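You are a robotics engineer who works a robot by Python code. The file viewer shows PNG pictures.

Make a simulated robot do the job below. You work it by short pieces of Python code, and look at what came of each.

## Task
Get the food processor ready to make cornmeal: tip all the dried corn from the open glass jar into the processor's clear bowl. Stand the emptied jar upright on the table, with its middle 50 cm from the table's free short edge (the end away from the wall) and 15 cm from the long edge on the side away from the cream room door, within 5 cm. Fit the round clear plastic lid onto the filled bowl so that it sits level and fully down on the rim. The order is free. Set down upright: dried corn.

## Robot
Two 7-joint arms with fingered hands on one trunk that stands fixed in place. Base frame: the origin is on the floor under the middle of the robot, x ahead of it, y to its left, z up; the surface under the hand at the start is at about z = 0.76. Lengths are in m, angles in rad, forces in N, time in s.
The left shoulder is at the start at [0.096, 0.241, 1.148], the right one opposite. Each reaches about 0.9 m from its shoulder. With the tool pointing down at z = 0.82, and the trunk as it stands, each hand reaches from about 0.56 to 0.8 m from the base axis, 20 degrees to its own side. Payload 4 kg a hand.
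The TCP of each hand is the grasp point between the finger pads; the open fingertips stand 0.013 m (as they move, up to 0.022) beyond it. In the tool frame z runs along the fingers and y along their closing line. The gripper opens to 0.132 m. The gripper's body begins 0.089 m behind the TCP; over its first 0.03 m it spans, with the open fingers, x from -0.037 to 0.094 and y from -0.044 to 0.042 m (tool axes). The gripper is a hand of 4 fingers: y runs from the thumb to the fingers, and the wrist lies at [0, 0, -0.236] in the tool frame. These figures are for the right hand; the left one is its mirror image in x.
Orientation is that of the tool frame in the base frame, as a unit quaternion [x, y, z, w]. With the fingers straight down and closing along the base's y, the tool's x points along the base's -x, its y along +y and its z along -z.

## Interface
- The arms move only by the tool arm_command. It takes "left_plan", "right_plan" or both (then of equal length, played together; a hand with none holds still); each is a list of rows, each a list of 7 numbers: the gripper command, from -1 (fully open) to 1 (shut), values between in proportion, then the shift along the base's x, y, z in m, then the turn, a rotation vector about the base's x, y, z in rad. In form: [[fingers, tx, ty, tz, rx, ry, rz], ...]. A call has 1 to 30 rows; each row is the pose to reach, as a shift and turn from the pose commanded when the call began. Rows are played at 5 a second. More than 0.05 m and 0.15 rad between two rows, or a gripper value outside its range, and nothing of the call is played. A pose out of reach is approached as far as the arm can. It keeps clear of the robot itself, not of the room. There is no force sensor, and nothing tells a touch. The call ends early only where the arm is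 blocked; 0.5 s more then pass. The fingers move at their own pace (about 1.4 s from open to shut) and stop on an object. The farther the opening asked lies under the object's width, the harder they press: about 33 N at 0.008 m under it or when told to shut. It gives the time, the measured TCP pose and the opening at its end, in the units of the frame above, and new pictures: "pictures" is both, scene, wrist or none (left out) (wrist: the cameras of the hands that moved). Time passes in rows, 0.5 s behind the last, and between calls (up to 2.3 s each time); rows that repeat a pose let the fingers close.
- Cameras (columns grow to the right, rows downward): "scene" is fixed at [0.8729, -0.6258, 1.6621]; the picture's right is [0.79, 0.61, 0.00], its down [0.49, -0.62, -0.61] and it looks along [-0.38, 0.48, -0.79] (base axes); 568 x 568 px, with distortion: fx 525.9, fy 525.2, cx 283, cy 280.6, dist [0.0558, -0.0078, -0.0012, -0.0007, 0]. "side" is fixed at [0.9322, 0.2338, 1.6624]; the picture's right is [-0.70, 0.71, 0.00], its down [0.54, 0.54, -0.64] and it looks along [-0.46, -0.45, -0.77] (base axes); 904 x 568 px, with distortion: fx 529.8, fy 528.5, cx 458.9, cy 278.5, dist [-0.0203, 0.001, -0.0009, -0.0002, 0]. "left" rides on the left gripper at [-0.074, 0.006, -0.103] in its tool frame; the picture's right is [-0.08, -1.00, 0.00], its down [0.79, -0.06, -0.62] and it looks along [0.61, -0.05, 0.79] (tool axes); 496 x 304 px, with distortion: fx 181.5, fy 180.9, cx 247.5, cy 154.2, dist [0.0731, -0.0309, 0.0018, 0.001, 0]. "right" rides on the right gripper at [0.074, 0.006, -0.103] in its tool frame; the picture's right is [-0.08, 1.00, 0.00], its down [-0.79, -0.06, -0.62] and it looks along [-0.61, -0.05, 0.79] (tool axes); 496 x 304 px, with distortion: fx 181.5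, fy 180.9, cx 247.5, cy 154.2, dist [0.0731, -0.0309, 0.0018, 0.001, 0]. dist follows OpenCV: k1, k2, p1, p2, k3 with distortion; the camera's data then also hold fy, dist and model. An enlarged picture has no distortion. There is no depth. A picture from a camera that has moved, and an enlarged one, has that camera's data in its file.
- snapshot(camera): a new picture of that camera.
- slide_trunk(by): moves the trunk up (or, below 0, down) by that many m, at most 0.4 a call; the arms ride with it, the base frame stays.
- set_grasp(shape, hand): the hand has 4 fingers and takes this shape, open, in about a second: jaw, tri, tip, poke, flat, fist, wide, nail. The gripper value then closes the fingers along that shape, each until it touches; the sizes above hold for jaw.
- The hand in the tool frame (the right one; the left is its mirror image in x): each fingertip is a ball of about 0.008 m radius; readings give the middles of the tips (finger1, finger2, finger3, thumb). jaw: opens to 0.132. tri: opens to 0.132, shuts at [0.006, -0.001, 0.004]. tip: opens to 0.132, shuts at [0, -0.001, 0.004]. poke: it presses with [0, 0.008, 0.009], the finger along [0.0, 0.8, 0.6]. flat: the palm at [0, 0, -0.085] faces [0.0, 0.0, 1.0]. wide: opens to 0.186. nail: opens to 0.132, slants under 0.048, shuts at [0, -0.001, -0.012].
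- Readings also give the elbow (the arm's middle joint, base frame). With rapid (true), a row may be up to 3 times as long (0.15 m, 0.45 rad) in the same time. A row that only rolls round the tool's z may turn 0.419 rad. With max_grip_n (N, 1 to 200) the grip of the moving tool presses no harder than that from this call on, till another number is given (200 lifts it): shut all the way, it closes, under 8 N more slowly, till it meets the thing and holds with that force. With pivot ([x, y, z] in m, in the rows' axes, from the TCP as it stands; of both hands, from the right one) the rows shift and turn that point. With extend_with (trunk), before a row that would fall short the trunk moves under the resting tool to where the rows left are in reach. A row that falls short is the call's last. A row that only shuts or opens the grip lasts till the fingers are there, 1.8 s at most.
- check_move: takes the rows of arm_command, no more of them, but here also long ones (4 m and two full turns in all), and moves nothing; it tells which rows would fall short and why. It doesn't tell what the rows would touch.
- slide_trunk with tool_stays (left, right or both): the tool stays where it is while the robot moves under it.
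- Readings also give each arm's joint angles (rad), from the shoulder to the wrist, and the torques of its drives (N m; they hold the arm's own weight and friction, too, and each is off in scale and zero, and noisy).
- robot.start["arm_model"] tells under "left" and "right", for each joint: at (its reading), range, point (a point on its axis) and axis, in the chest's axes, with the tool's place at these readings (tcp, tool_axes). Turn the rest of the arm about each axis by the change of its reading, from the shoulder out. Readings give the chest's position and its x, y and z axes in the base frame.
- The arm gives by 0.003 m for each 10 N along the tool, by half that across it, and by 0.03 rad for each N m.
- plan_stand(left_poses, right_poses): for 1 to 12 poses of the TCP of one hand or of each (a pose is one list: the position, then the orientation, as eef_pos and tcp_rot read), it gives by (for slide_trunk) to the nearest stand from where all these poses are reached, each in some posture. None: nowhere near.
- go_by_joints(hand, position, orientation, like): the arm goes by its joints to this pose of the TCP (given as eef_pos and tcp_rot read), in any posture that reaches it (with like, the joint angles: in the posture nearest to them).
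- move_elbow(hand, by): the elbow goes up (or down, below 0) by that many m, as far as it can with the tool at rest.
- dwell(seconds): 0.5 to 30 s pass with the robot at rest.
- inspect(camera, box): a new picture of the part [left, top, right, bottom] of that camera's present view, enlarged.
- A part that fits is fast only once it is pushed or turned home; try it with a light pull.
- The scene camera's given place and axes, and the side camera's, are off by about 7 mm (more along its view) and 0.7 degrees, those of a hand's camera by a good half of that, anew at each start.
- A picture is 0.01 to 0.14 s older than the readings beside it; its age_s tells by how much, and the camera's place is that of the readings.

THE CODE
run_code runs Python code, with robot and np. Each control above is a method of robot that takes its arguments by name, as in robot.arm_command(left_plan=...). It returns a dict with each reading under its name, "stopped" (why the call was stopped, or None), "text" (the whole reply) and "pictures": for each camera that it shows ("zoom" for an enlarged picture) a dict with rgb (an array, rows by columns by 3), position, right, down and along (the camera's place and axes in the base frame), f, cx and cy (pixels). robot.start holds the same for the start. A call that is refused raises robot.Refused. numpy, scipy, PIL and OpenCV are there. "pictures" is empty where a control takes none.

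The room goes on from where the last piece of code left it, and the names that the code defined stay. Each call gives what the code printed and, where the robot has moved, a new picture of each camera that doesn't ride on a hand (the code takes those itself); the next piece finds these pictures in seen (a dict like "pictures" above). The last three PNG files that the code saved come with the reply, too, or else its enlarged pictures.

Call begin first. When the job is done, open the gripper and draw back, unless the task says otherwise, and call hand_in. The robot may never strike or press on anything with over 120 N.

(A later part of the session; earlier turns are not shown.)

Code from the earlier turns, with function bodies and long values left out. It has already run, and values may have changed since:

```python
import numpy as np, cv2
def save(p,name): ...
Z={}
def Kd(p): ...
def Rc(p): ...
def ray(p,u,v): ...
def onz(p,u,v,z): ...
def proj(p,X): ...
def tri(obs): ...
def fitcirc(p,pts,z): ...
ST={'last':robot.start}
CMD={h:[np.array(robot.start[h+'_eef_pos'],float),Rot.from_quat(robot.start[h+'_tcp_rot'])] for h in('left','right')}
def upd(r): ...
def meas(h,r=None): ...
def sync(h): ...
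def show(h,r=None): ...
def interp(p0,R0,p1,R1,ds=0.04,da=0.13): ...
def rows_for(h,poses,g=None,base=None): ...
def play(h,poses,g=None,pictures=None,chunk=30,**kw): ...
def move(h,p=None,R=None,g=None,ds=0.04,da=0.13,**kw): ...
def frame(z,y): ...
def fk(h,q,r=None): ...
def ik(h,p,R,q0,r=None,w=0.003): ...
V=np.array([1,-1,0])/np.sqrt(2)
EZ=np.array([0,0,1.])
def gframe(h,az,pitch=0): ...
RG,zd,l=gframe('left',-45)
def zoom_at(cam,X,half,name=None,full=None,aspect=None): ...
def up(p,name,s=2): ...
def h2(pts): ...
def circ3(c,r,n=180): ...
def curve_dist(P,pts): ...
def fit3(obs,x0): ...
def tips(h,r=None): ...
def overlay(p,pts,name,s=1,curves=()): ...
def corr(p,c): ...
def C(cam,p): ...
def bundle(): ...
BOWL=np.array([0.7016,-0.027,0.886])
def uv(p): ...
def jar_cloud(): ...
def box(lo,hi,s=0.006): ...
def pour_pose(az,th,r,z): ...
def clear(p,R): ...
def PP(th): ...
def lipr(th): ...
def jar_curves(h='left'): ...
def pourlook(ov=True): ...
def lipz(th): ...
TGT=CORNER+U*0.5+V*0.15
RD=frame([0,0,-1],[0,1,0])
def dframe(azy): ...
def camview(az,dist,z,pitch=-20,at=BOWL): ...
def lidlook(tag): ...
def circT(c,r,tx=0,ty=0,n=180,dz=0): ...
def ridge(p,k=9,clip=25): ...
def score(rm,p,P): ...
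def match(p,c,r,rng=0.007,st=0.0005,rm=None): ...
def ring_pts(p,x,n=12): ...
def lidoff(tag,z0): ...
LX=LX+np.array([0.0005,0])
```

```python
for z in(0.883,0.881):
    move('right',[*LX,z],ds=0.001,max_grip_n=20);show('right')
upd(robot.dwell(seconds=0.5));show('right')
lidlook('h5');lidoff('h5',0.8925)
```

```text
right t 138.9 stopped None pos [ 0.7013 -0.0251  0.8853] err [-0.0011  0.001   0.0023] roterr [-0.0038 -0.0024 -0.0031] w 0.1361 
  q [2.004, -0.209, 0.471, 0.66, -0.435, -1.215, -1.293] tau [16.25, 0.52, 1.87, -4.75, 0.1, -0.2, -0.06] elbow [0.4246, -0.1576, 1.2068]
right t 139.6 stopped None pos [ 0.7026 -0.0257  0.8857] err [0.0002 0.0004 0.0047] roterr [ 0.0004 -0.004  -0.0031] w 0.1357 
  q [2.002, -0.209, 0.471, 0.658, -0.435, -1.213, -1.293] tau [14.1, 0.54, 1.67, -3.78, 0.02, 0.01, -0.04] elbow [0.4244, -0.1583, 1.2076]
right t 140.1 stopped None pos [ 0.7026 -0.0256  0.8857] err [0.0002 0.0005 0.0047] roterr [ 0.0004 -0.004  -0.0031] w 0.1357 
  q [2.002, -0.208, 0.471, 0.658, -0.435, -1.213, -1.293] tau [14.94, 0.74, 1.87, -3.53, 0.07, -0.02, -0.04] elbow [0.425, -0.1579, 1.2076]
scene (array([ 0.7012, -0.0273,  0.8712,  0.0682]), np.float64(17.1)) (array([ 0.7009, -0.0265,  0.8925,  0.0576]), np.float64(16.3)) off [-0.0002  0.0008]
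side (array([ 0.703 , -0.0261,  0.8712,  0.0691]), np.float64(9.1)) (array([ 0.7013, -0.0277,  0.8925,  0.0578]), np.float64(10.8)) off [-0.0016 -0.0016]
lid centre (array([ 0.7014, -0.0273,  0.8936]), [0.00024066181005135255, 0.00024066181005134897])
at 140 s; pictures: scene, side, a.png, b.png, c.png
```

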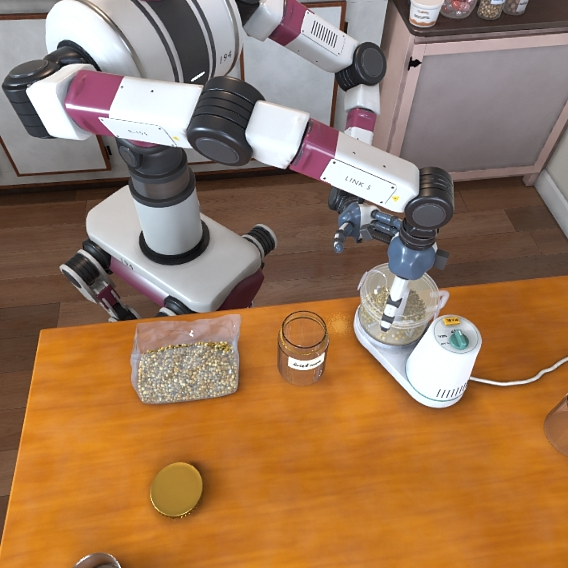

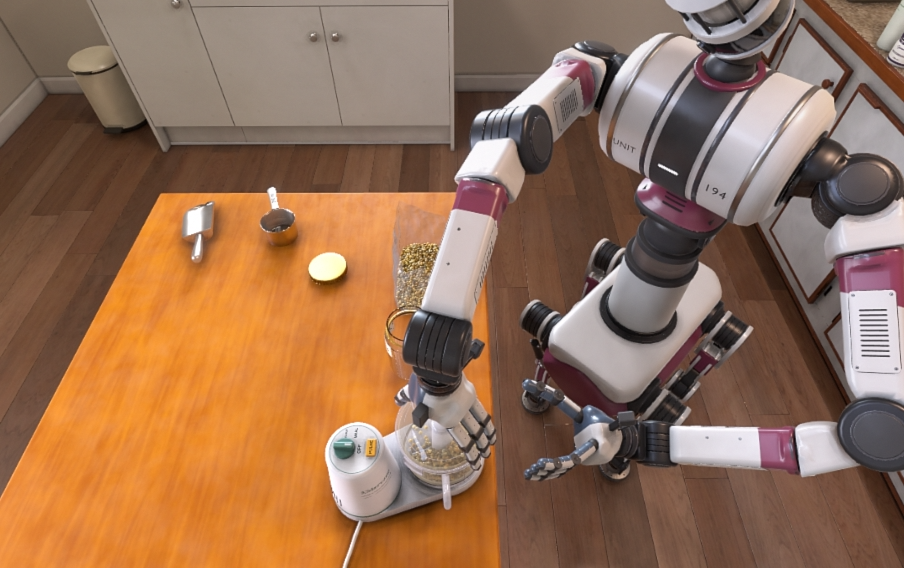

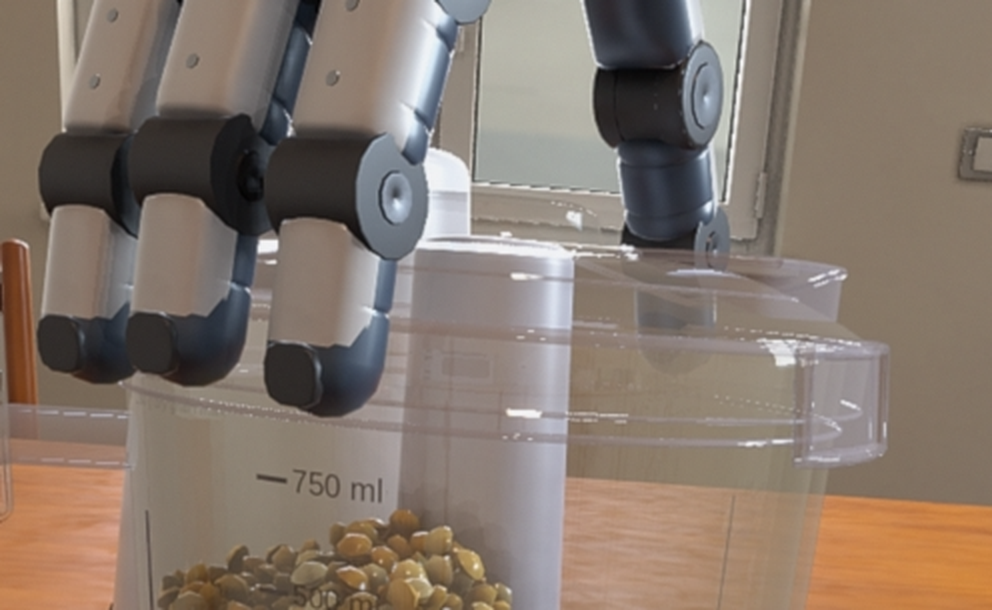

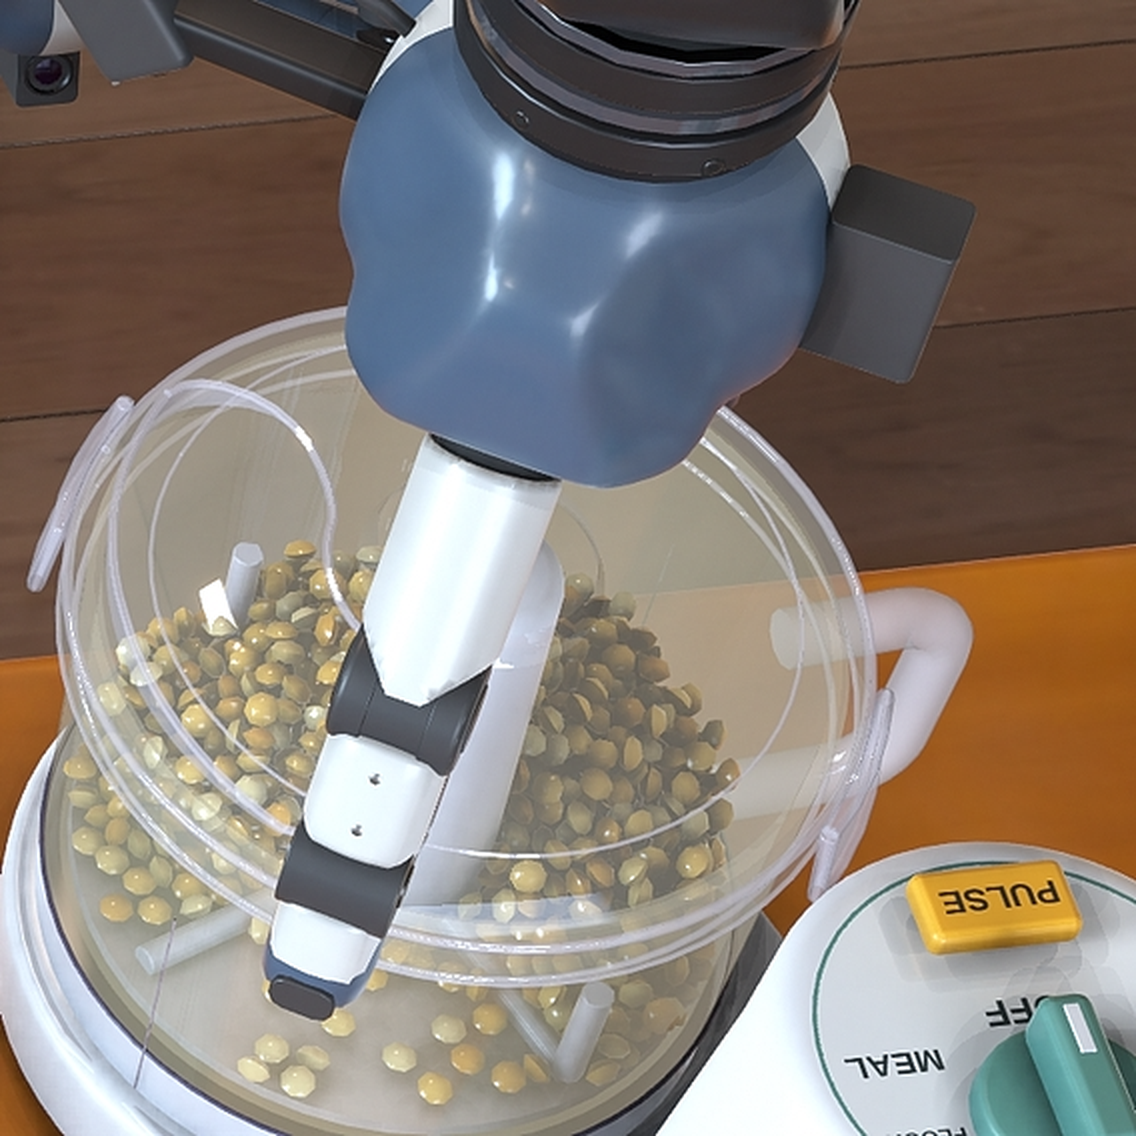

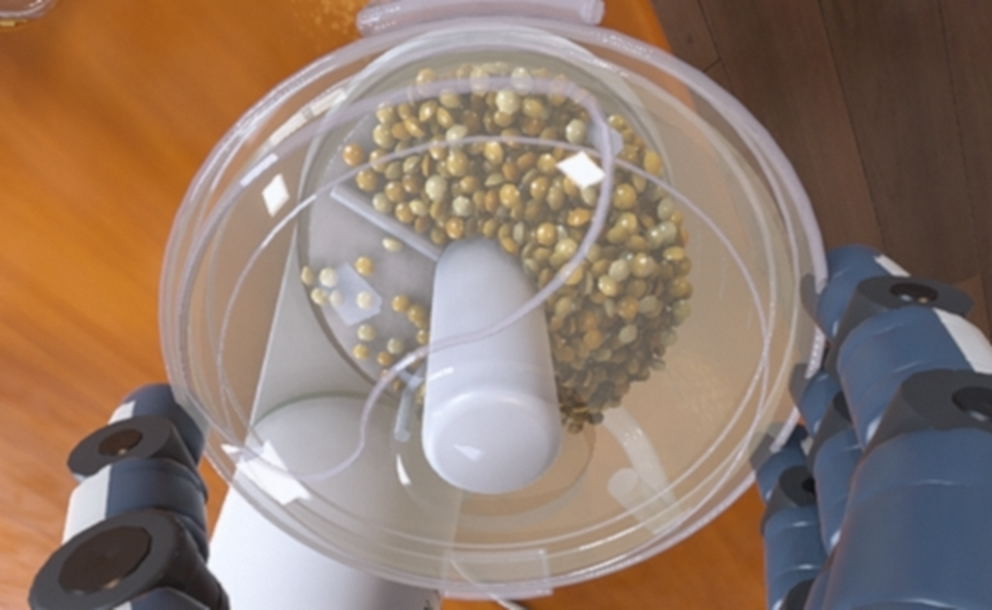

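```python
move('right',[*LX,0.8885],ds=0.0015);upd(robot.dwell(seconds=0.5));show('right')
lidlook('h6');lidoff('h6',0.8945)
up(Z['h6L'],'a.png')
```

```text
right t 141.8 stopped None pos [ 0.701  -0.0262  0.8898] err [-0.0014 -0.0001  0.0013] roterr [ 0.0002 -0.002  -0.0031] w 0.1331 
  q [2.018, -0.204, 0.473, 0.677, -0.433, -1.213, -1.29] tau [19.2, 1.65, 2.25, -6.22, -0.08, -0.43, -0.07] elbow [0.4241, -0.1568, 1.2102]
scene (array([ 0.7011, -0.0273,  0.8712,  0.0682]), np.float64(17.8)) (array([ 0.7001, -0.0264,  0.8945,  0.0577]), np.float64(16.3)) off [-0.0011  0.0009]
side (array([ 0.7019, -0.0273,  0.8712,  0.0684]), np.float64(9.8)) (array([ 0.7004, -0.0282,  0.8945,  0.0579]), np.float64(10.9)) off [-0.0015 -0.0009]
lid centre (array([ 0.7007, -0.0277,  0.8961]), [0.00023475748520279378, 0.00023475748520280568])
at 142 s; pictures: scene, side, b.png, c.png, a.png
```

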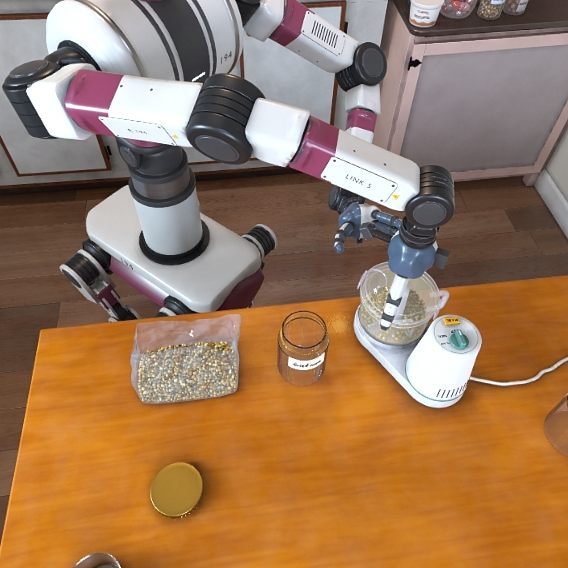

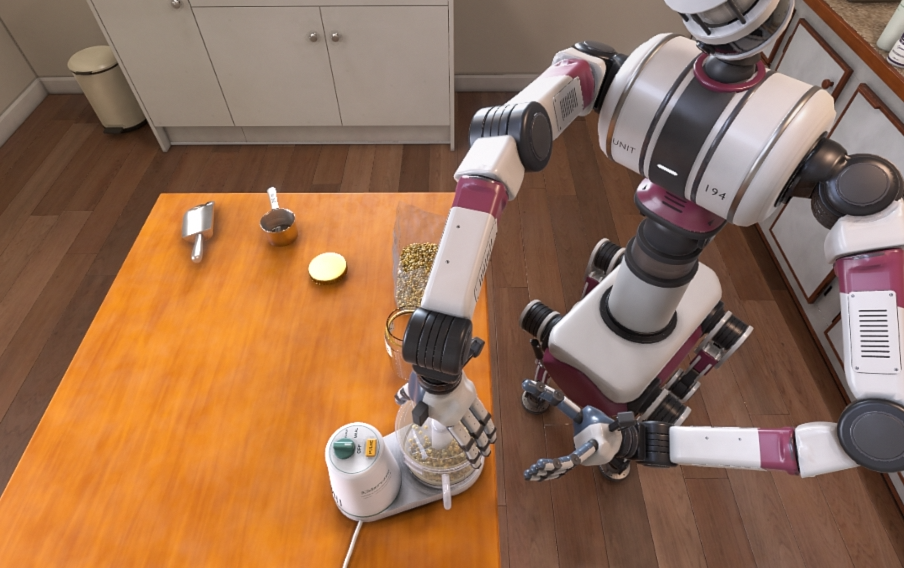

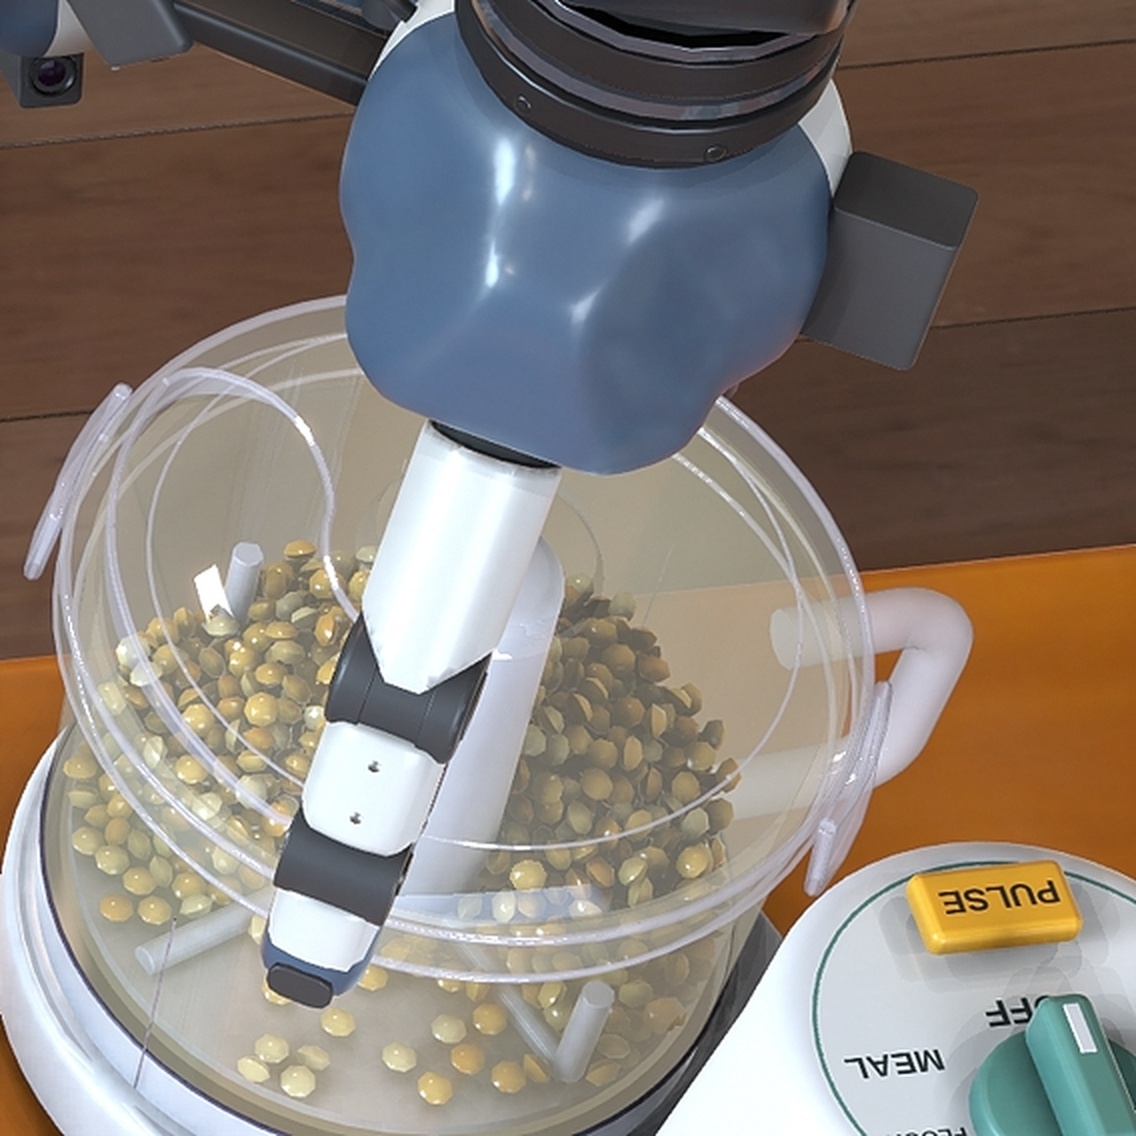

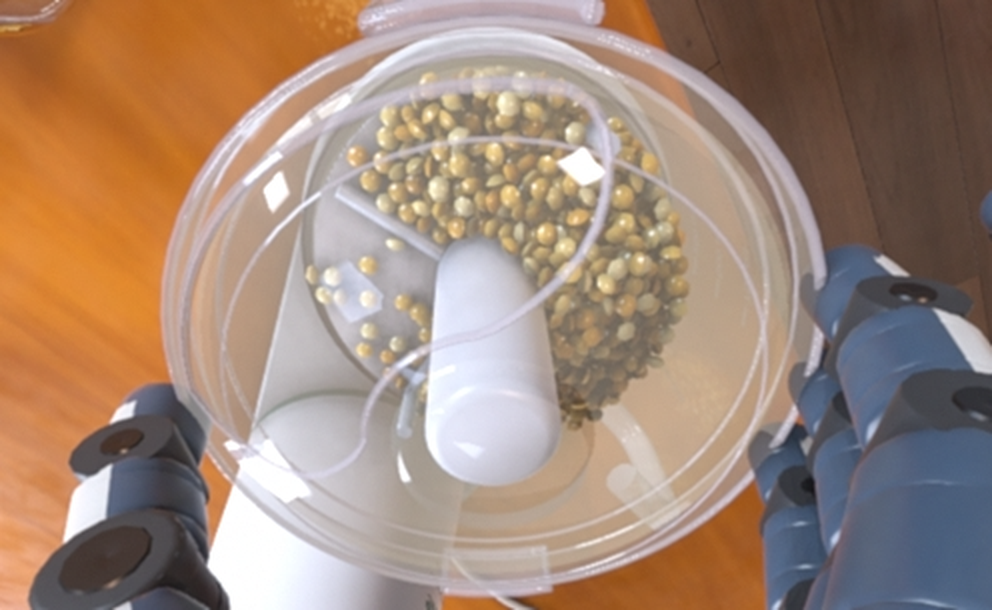

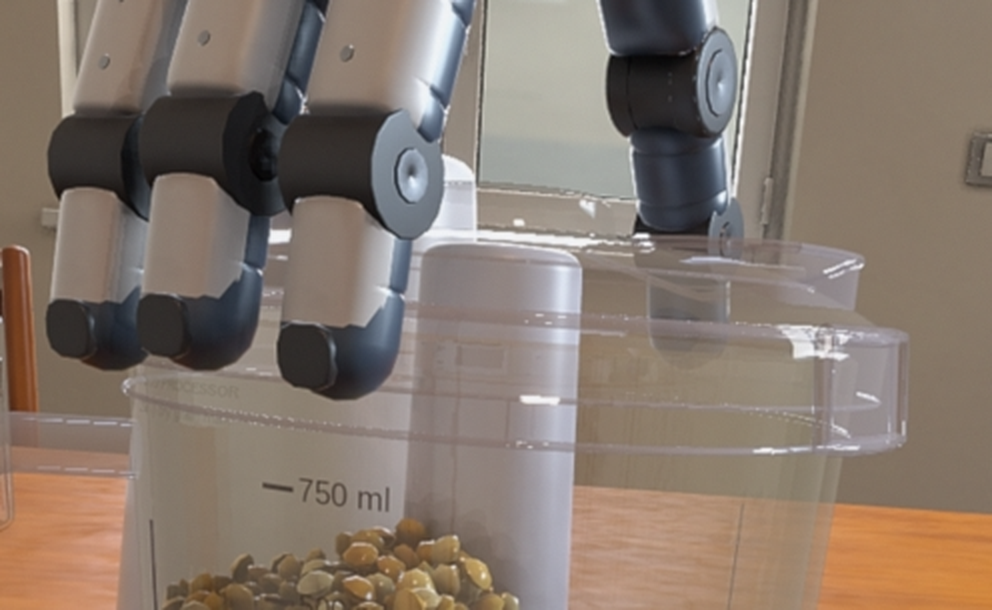

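```python
LX=LX+np.array([0.0002,0.0])
for z in(0.8845,0.880,0.877,0.8745):
    move('right',[*LX,z],ds=0.001,max_grip_n=24);show('right')
upd(robot.dwell(seconds=0.7));show('right');print(tips('right'))
lidlook('h7');lidoff('h7',0.8925)
```

```text
right t 143.0 stopped None pos [ 0.7026 -0.0259  0.8862] err [0.     0.0002 0.0017] roterr [-0.0018 -0.0022 -0.0031] w 0.1333 
  q [2.004, -0.209, 0.469, 0.66, -0.435, -1.215, -1.293] tau [16.81, 0.67, 1.57, -5.25, -0.11, 0.01, -0.05] elbow [0.4254, -0.1556, 1.204]
right t 144.1 stopped None pos [ 0.7026 -0.0258  0.8858] err [0.     0.0003 0.0058] roterr [-0.0016 -0.0042 -0.0031] w 0.1333 
  q [2.004, -0.209, 0.468, 0.66, -0.435, -1.213, -1.292] tau [13.06, -0.44, 1.97, -3.36, 0.28, 0.18, -0.07] elbow [0.4264, -0.155, 1.2092]
right t 145.2 stopped None pos [ 0.7022 -0.0259  0.8852] err [-0.0004  0.0002  0.0082] roterr [-0.0014 -0.0062 -0.0031] w 0.1334 
  q [1.998, -0.209, 0.468, 0.653, -0.435, -1.213, -1.295] tau [10.46, 0.61, 0.92, -1.72, -0.06, 0.33, 0.02] elbow [0.4246, -0.1569, 1.2032]
right t 145.9 stopped None pos [ 0.7023 -0.0259  0.885 ] err [-0.0003  0.0002  0.0105] roterr [-0.0012 -0.0082 -0.0012] w 0.1336 
  q [1.998, -0.209, 0.468, 0.653, -0.435, -1.211, -1.295] tau [8.07, 0.25, 0.16, -1.51, -0.18, 0.45, 0.02] elbow [0.4246, -0.1569, 1.2032]
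right t 146.6 stopped None pos [ 0.7023 -0.0259  0.8849] err [-0.0003  0.0002  0.0104] roterr [-0.0012 -0.0082 -0.0012] w 0.1337 
  q [1.998, -0.209, 0.468, 0.653, -0.435, -1.211, -1.295] tau [8.66, 0.57, 0.51, -0.69, -0.14, 0.36, -0.02] elbow [0.4246, -0.1569, 1.2032]
[[ 0.6644  0.043   0.8796]
 [ 0.6867  0.0502  0.8817]
 [ 0.7099  0.0518  0.8813]
 [ 0.7194 -0.1034  0.8842]]
scene (array([ 0.7012, -0.0273,  0.8712,  0.0682]), np.float64(17.0)) (array([ 0.7009, -0.0269,  0.8925,  0.0576]), np.float64(16.2)) off [-0.0002  0.0004]
side (array([ 0.7022, -0.0273,  0.8712,  0.0681]), np.float64(8.6)) (array([ 0.7013, -0.0281,  0.8925,  0.0578]), np.float64(10.9)) off [-0.0009 -0.0007]
lid centre (array([ 0.7014, -0.0277,  0.8935]), [0.00020949873234146578, 0.00020949873234143843])
at 147 s; pictures: scene, side, a.png, b.png, c.png
```

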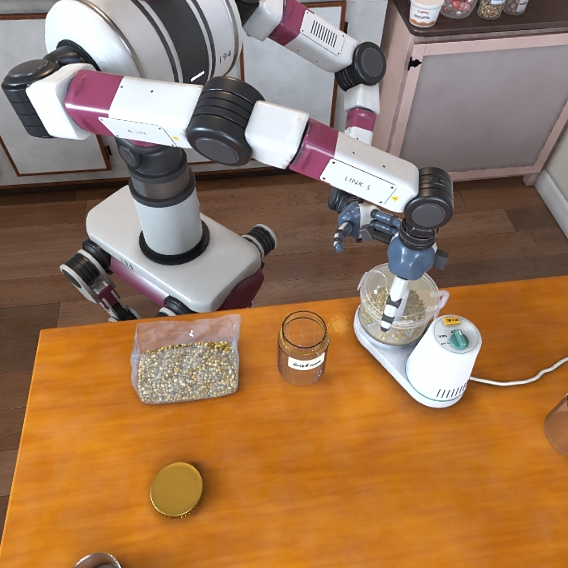

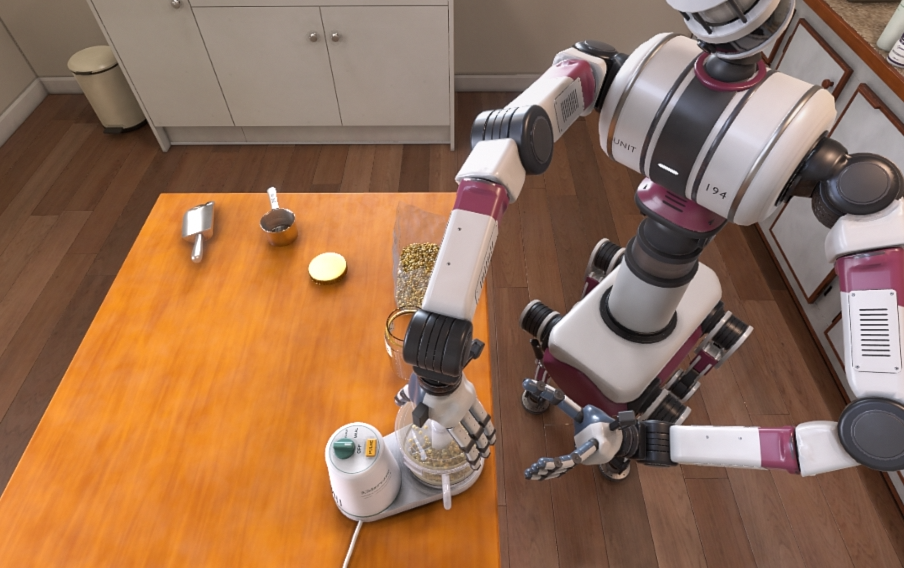

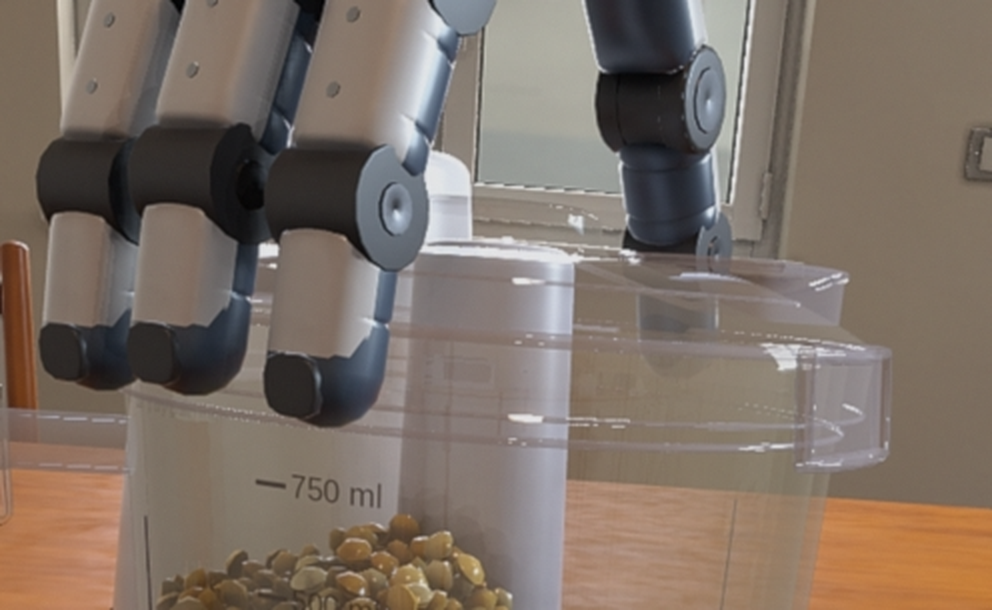

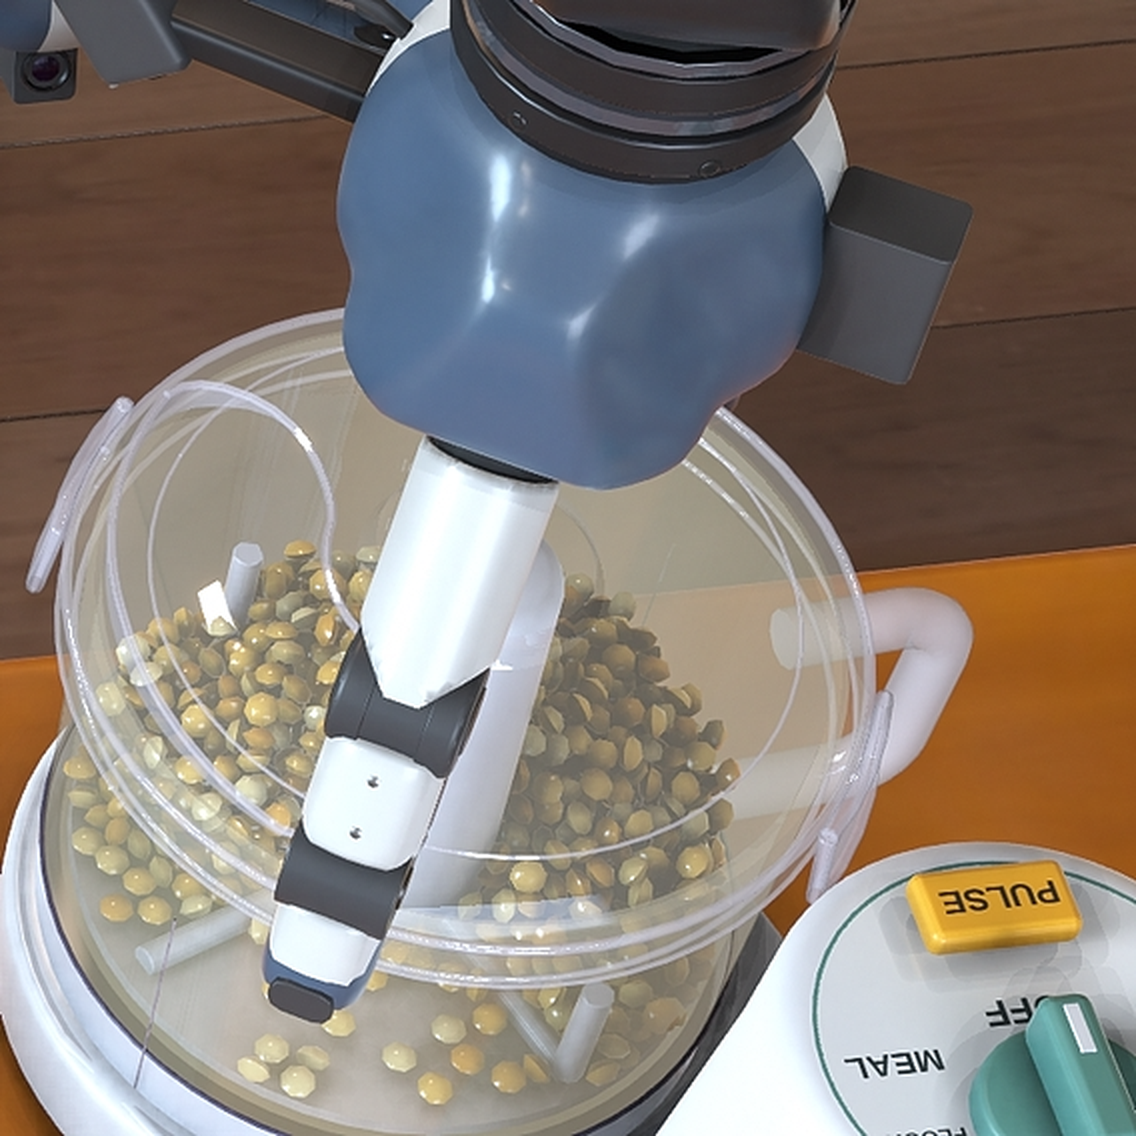

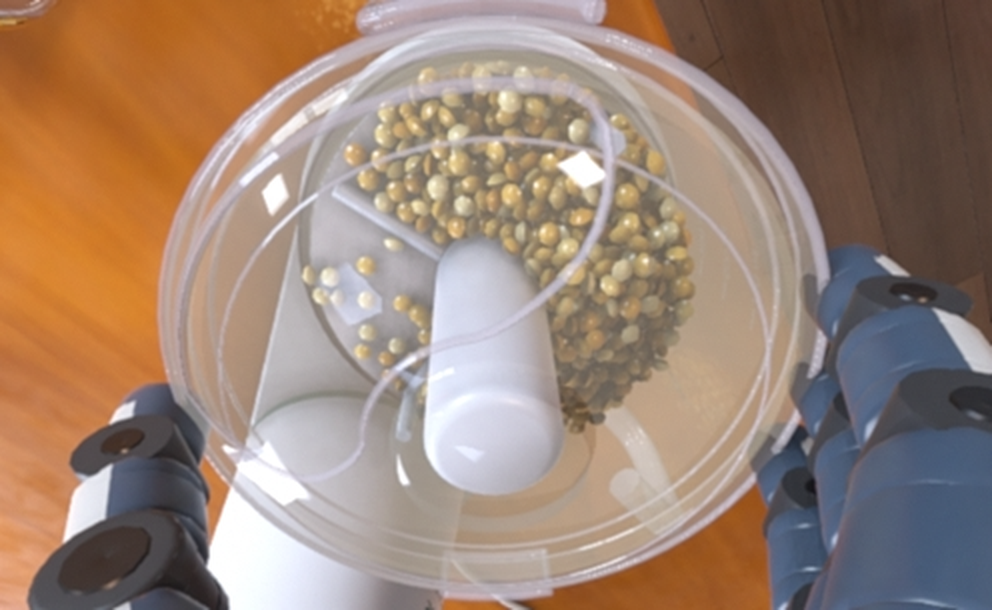

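```python
move('right',[*LX,0.8842],ds=0.002);show('right')
P=tuple(CMD['right'])
for g in(-0.5,-0.62,-0.78):
    play('right',[P]*2,g=g);print(g,ST['last']['right_gripper_width'])
show('right')
move('right',[*LX,0.92],ds=0.008)
move('right',[*LX,1.02],ds=0.025)
move('right',[0.60,-0.33,1.15],RD,ds=0.04,da=0.1);show('right')
Z['f1L']=zoom_at('left',BOWL+EZ*0.0,42);up(Z['f1L'],'a.png')
Z['f1sc']=zoom_at('scene',BOWL+EZ*0.005,55);up(Z['f1sc'],'b.png')
Z['f1sd']=zoom_at('side',BOWL+EZ*0.005,55);save(Z['f1sd'],'c.png')
lidoff('f1',0.8935)
```

```text
right t 148.1 stopped None pos [ 0.7025 -0.0267  0.8851] err [-0.0001 -0.0006  0.0009] roterr [-0.0018 -0.0022 -0.0031] w 0.1336 
  q [2.005, -0.209, 0.468, 0.66, -0.433, -1.215, -1.293] tau [18.2, 1.84, 1.02, -6.14, -0.46, 0.01, -0.05] elbow [0.4253, -0.1561, 1.2053]
-0.5 0.1438
-0.62 0.1511
-0.78 0.1642
right t 151.8 stopped None pos [ 0.7028 -0.0274  0.8839] err [ 0.0002 -0.0013 -0.0003] roterr [ 0.0002 -0.002  -0.0031] w 0.1642 
  q [2.0, -0.208, 0.468, 0.658, -0.433, -1.213, -1.295] tau [19.21, 1.05, 2.12, -6.3, 0.02, 0.03, -0.03] elbow [0.4255, -0.1553, 1.2041]
right t 156.9 stopped None pos [ 0.602  -0.3276  1.1491] err [ 0.002   0.0024 -0.0009] roterr [ 0.004 -0.     0.002] w 0.1639 
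  q [2.772, 0.41, 0.33, 1.278, -0.515, -1.429, -1.403] tau [13.52, -4.74, 3.78, -6.4, 0.03, -0.07, 0.0] elbow [0.2862, -0.3693, 1.4055]
scene (array([ 0.7012, -0.0273,  0.8712,  0.0682]), np.float64(22.0)) (array([ 0.7013, -0.0274,  0.8935,  0.0575]), np.float64(20.8)) off [ 0.0002 -0.    ]
side (array([ 0.7014, -0.0274,  0.8712,  0.0686]), np.float64(16.4)) (array([ 0.7016, -0.0274,  0.8935,  0.0578]), np.float64(20.2)) off [ 0.0002 -0.    ]
lid centre (array([ 0.7015, -0.0274,  0.8936]), [0.0001397306493567671, 0.00013973064935683633])
at 157 s; pictures: scene, side, a.png, b.png, c.png
```

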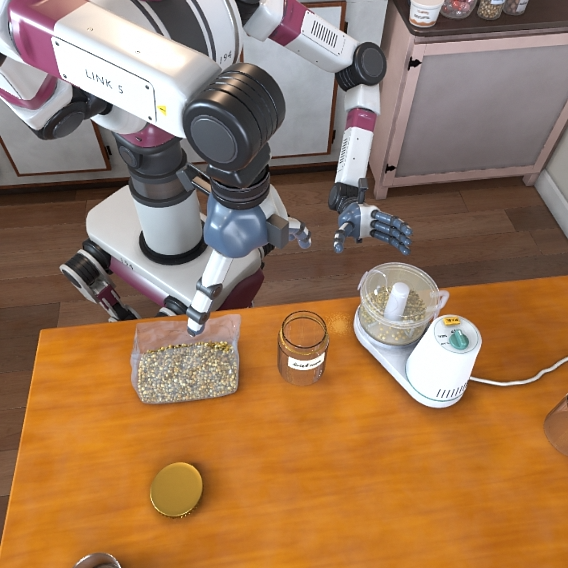

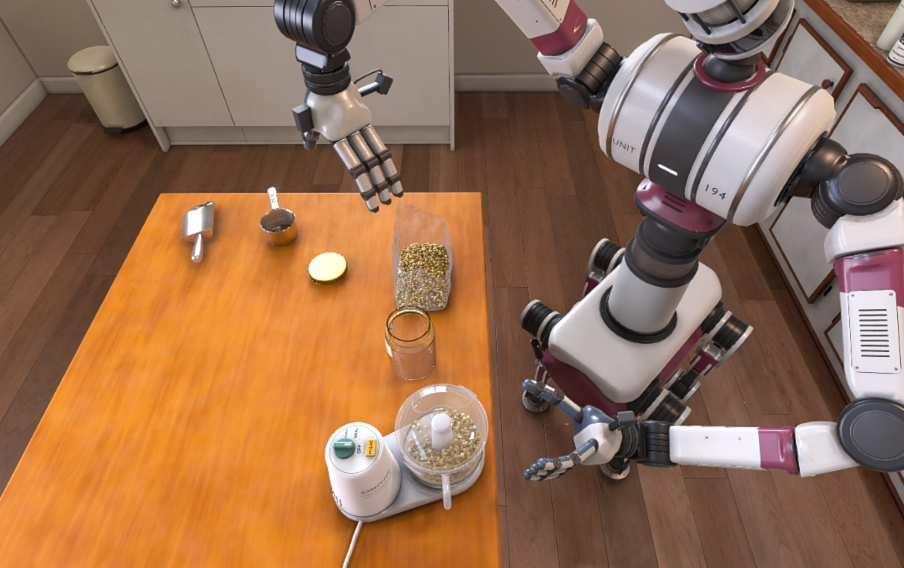

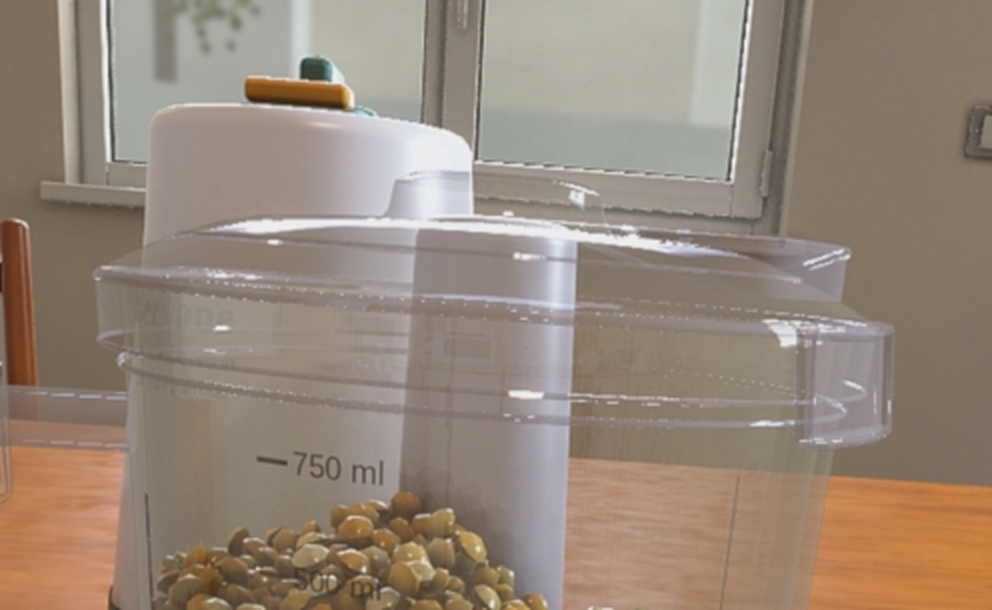

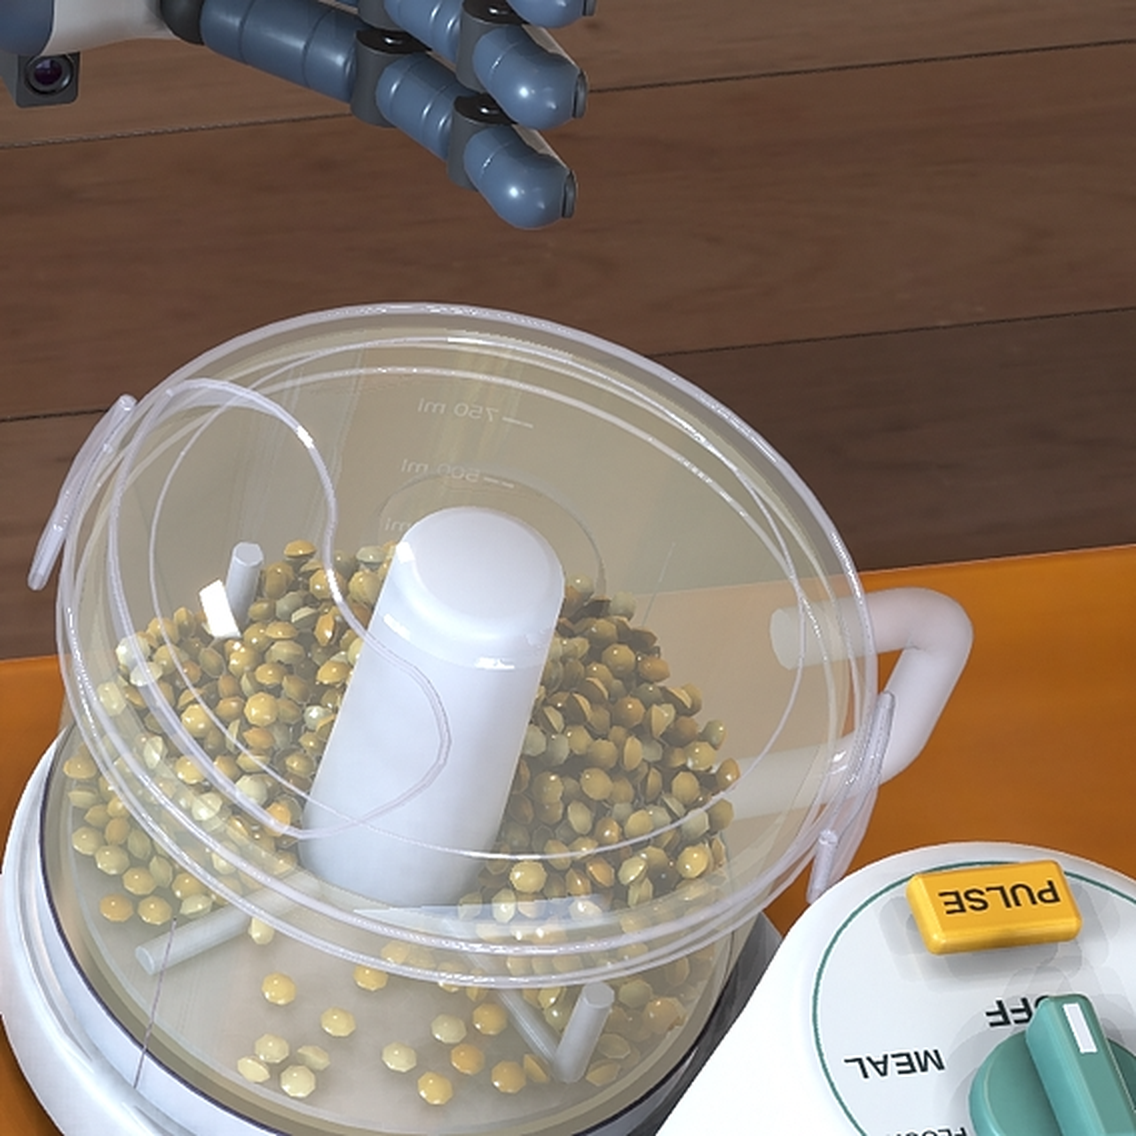

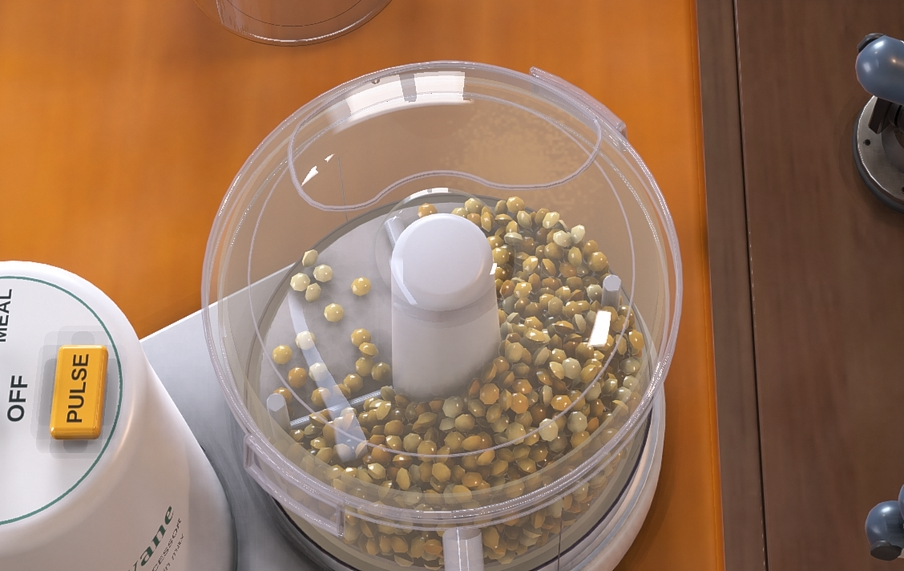

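```python
move('left',CMD['left'][0]-V*0.08+EZ*0.16,RG,g=-1,ds=0.03,da=0.1);show('left')
move('right',[0.50,-0.42,1.22],g=-1,ds=0.04);show('right')
upd(robot.dwell(seconds=2))
zj=C('scene',zoom_at('scene',TGT+EZ*0.07,55));zs=C('side',zoom_at('side',TGT+EZ*0.07,50))
cj=[circ3(TGT+EZ*0.1335,0.038,60)]
overlay(zj,[],'a.png',1,cj);overlay(zs,[],'b.png',1,cj)
def darkfit(p):
    im=np.asarray(p['rgb']).astype(np.float32).max(2);rm=cv2.GaussianBlur(np.clip(120-im,0,None).astype(np.float32),(0,0),1)
    return match(p,TGT+EZ*0.1333,0.038,0.012,0.001,rm=rm)
for p in(zj,zs):
    x,s=darkfit(p);print(x,s,'from short edge, long edge',uv(x))
save(robot.inspect(camera='side',box=[290,290,600,568])['pictures']['zoom'],'c.png')
```

```text
left t 158.6 stopped None pos [0.5388 0.1307 1.0192] err [0.0026 0.0008 0.0005] roterr [-0.0039  0.0016  0.0036] w 0.1319 
  q [1.463, 1.279, 1.401, 2.361, -0.969, 0.428, 0.634] tau [8.2, 3.65, 7.52, 3.35, -0.5, 1.07, -0.09] elbow [0.2165, 0.5617, 1.1061]
right t 160.0 stopped None pos [ 0.5014 -0.4188  1.2194] err [ 0.0014  0.0012 -0.0006] roterr [ 0.002 -0.002  0.002] w 0.1854 
  q [2.957, 0.846, 0.641, 1.431, -0.915, -1.794, -1.274] tau [9.29, -10.11, 5.99, -4.3, 0.08, -0.04, -0.01] elbow [0.2047, -0.4832, 1.3663]
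[ 0.611  -0.2049  0.8933  0.0377] 73.0 from short edge, long edge [0.5    0.1498]
[ 0.6106 -0.2045  0.8933  0.0378] 78.4 from short edge, long edge [0.5001 0.1491]
at 162 s; pictures: scene, side, a.png, b.png, c.png
```

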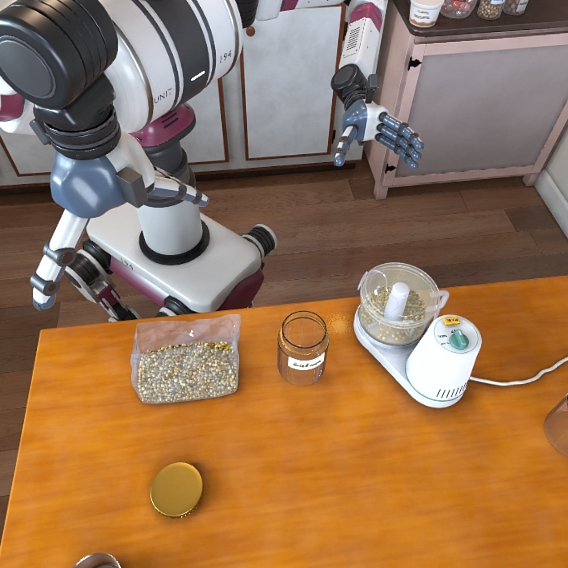

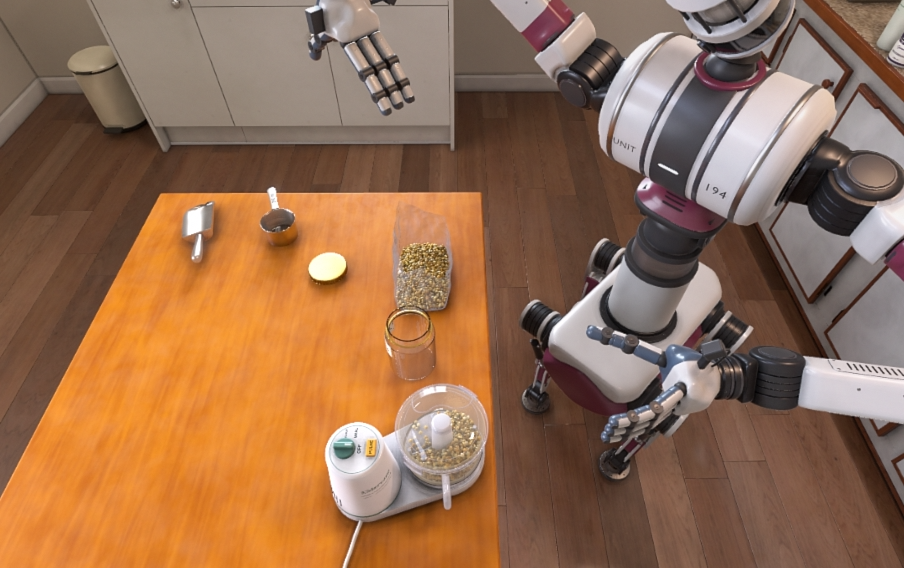

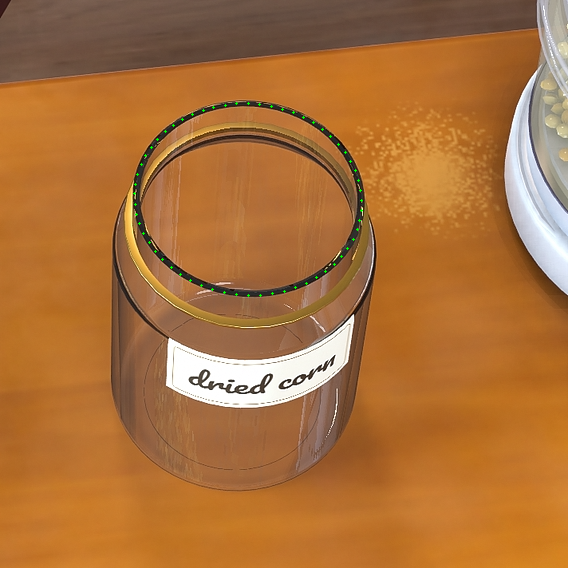

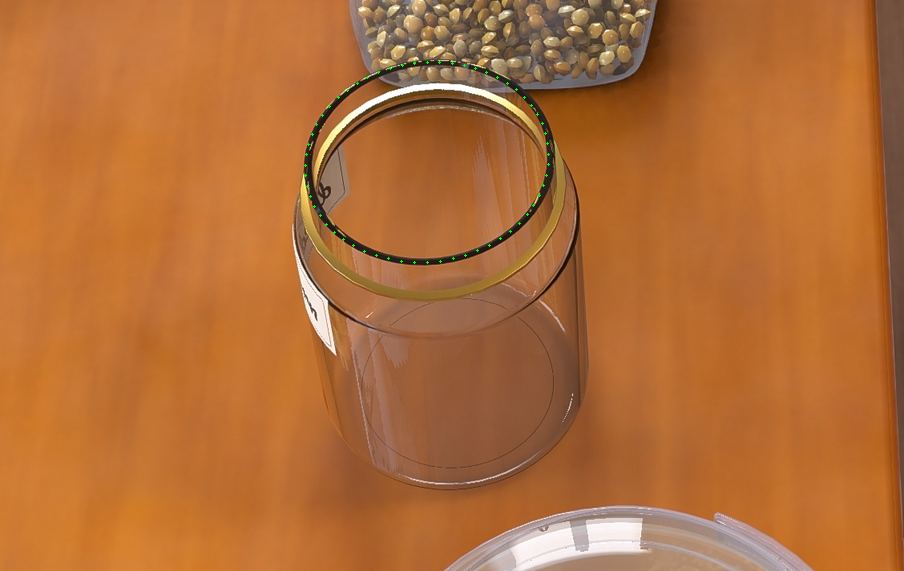

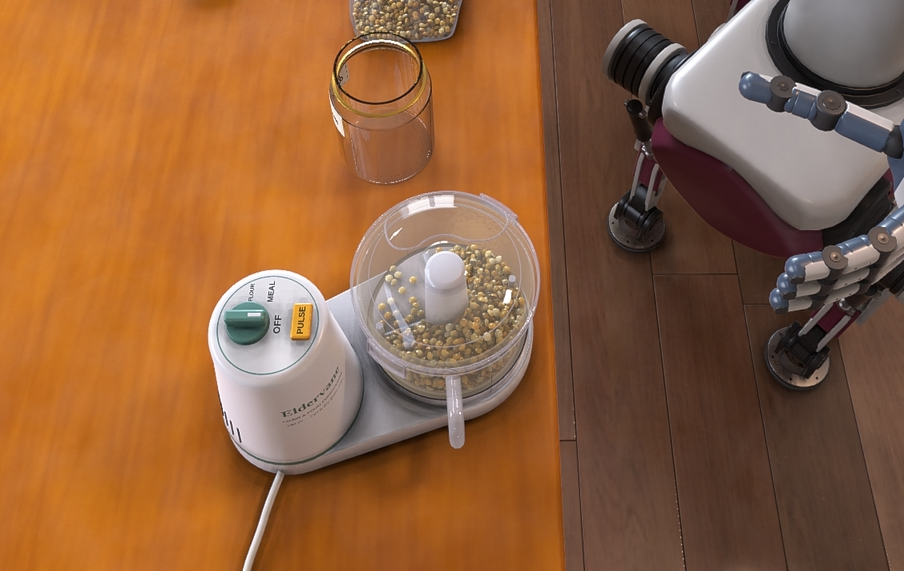

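Request:
hand_in()

```text
Handed in.
```

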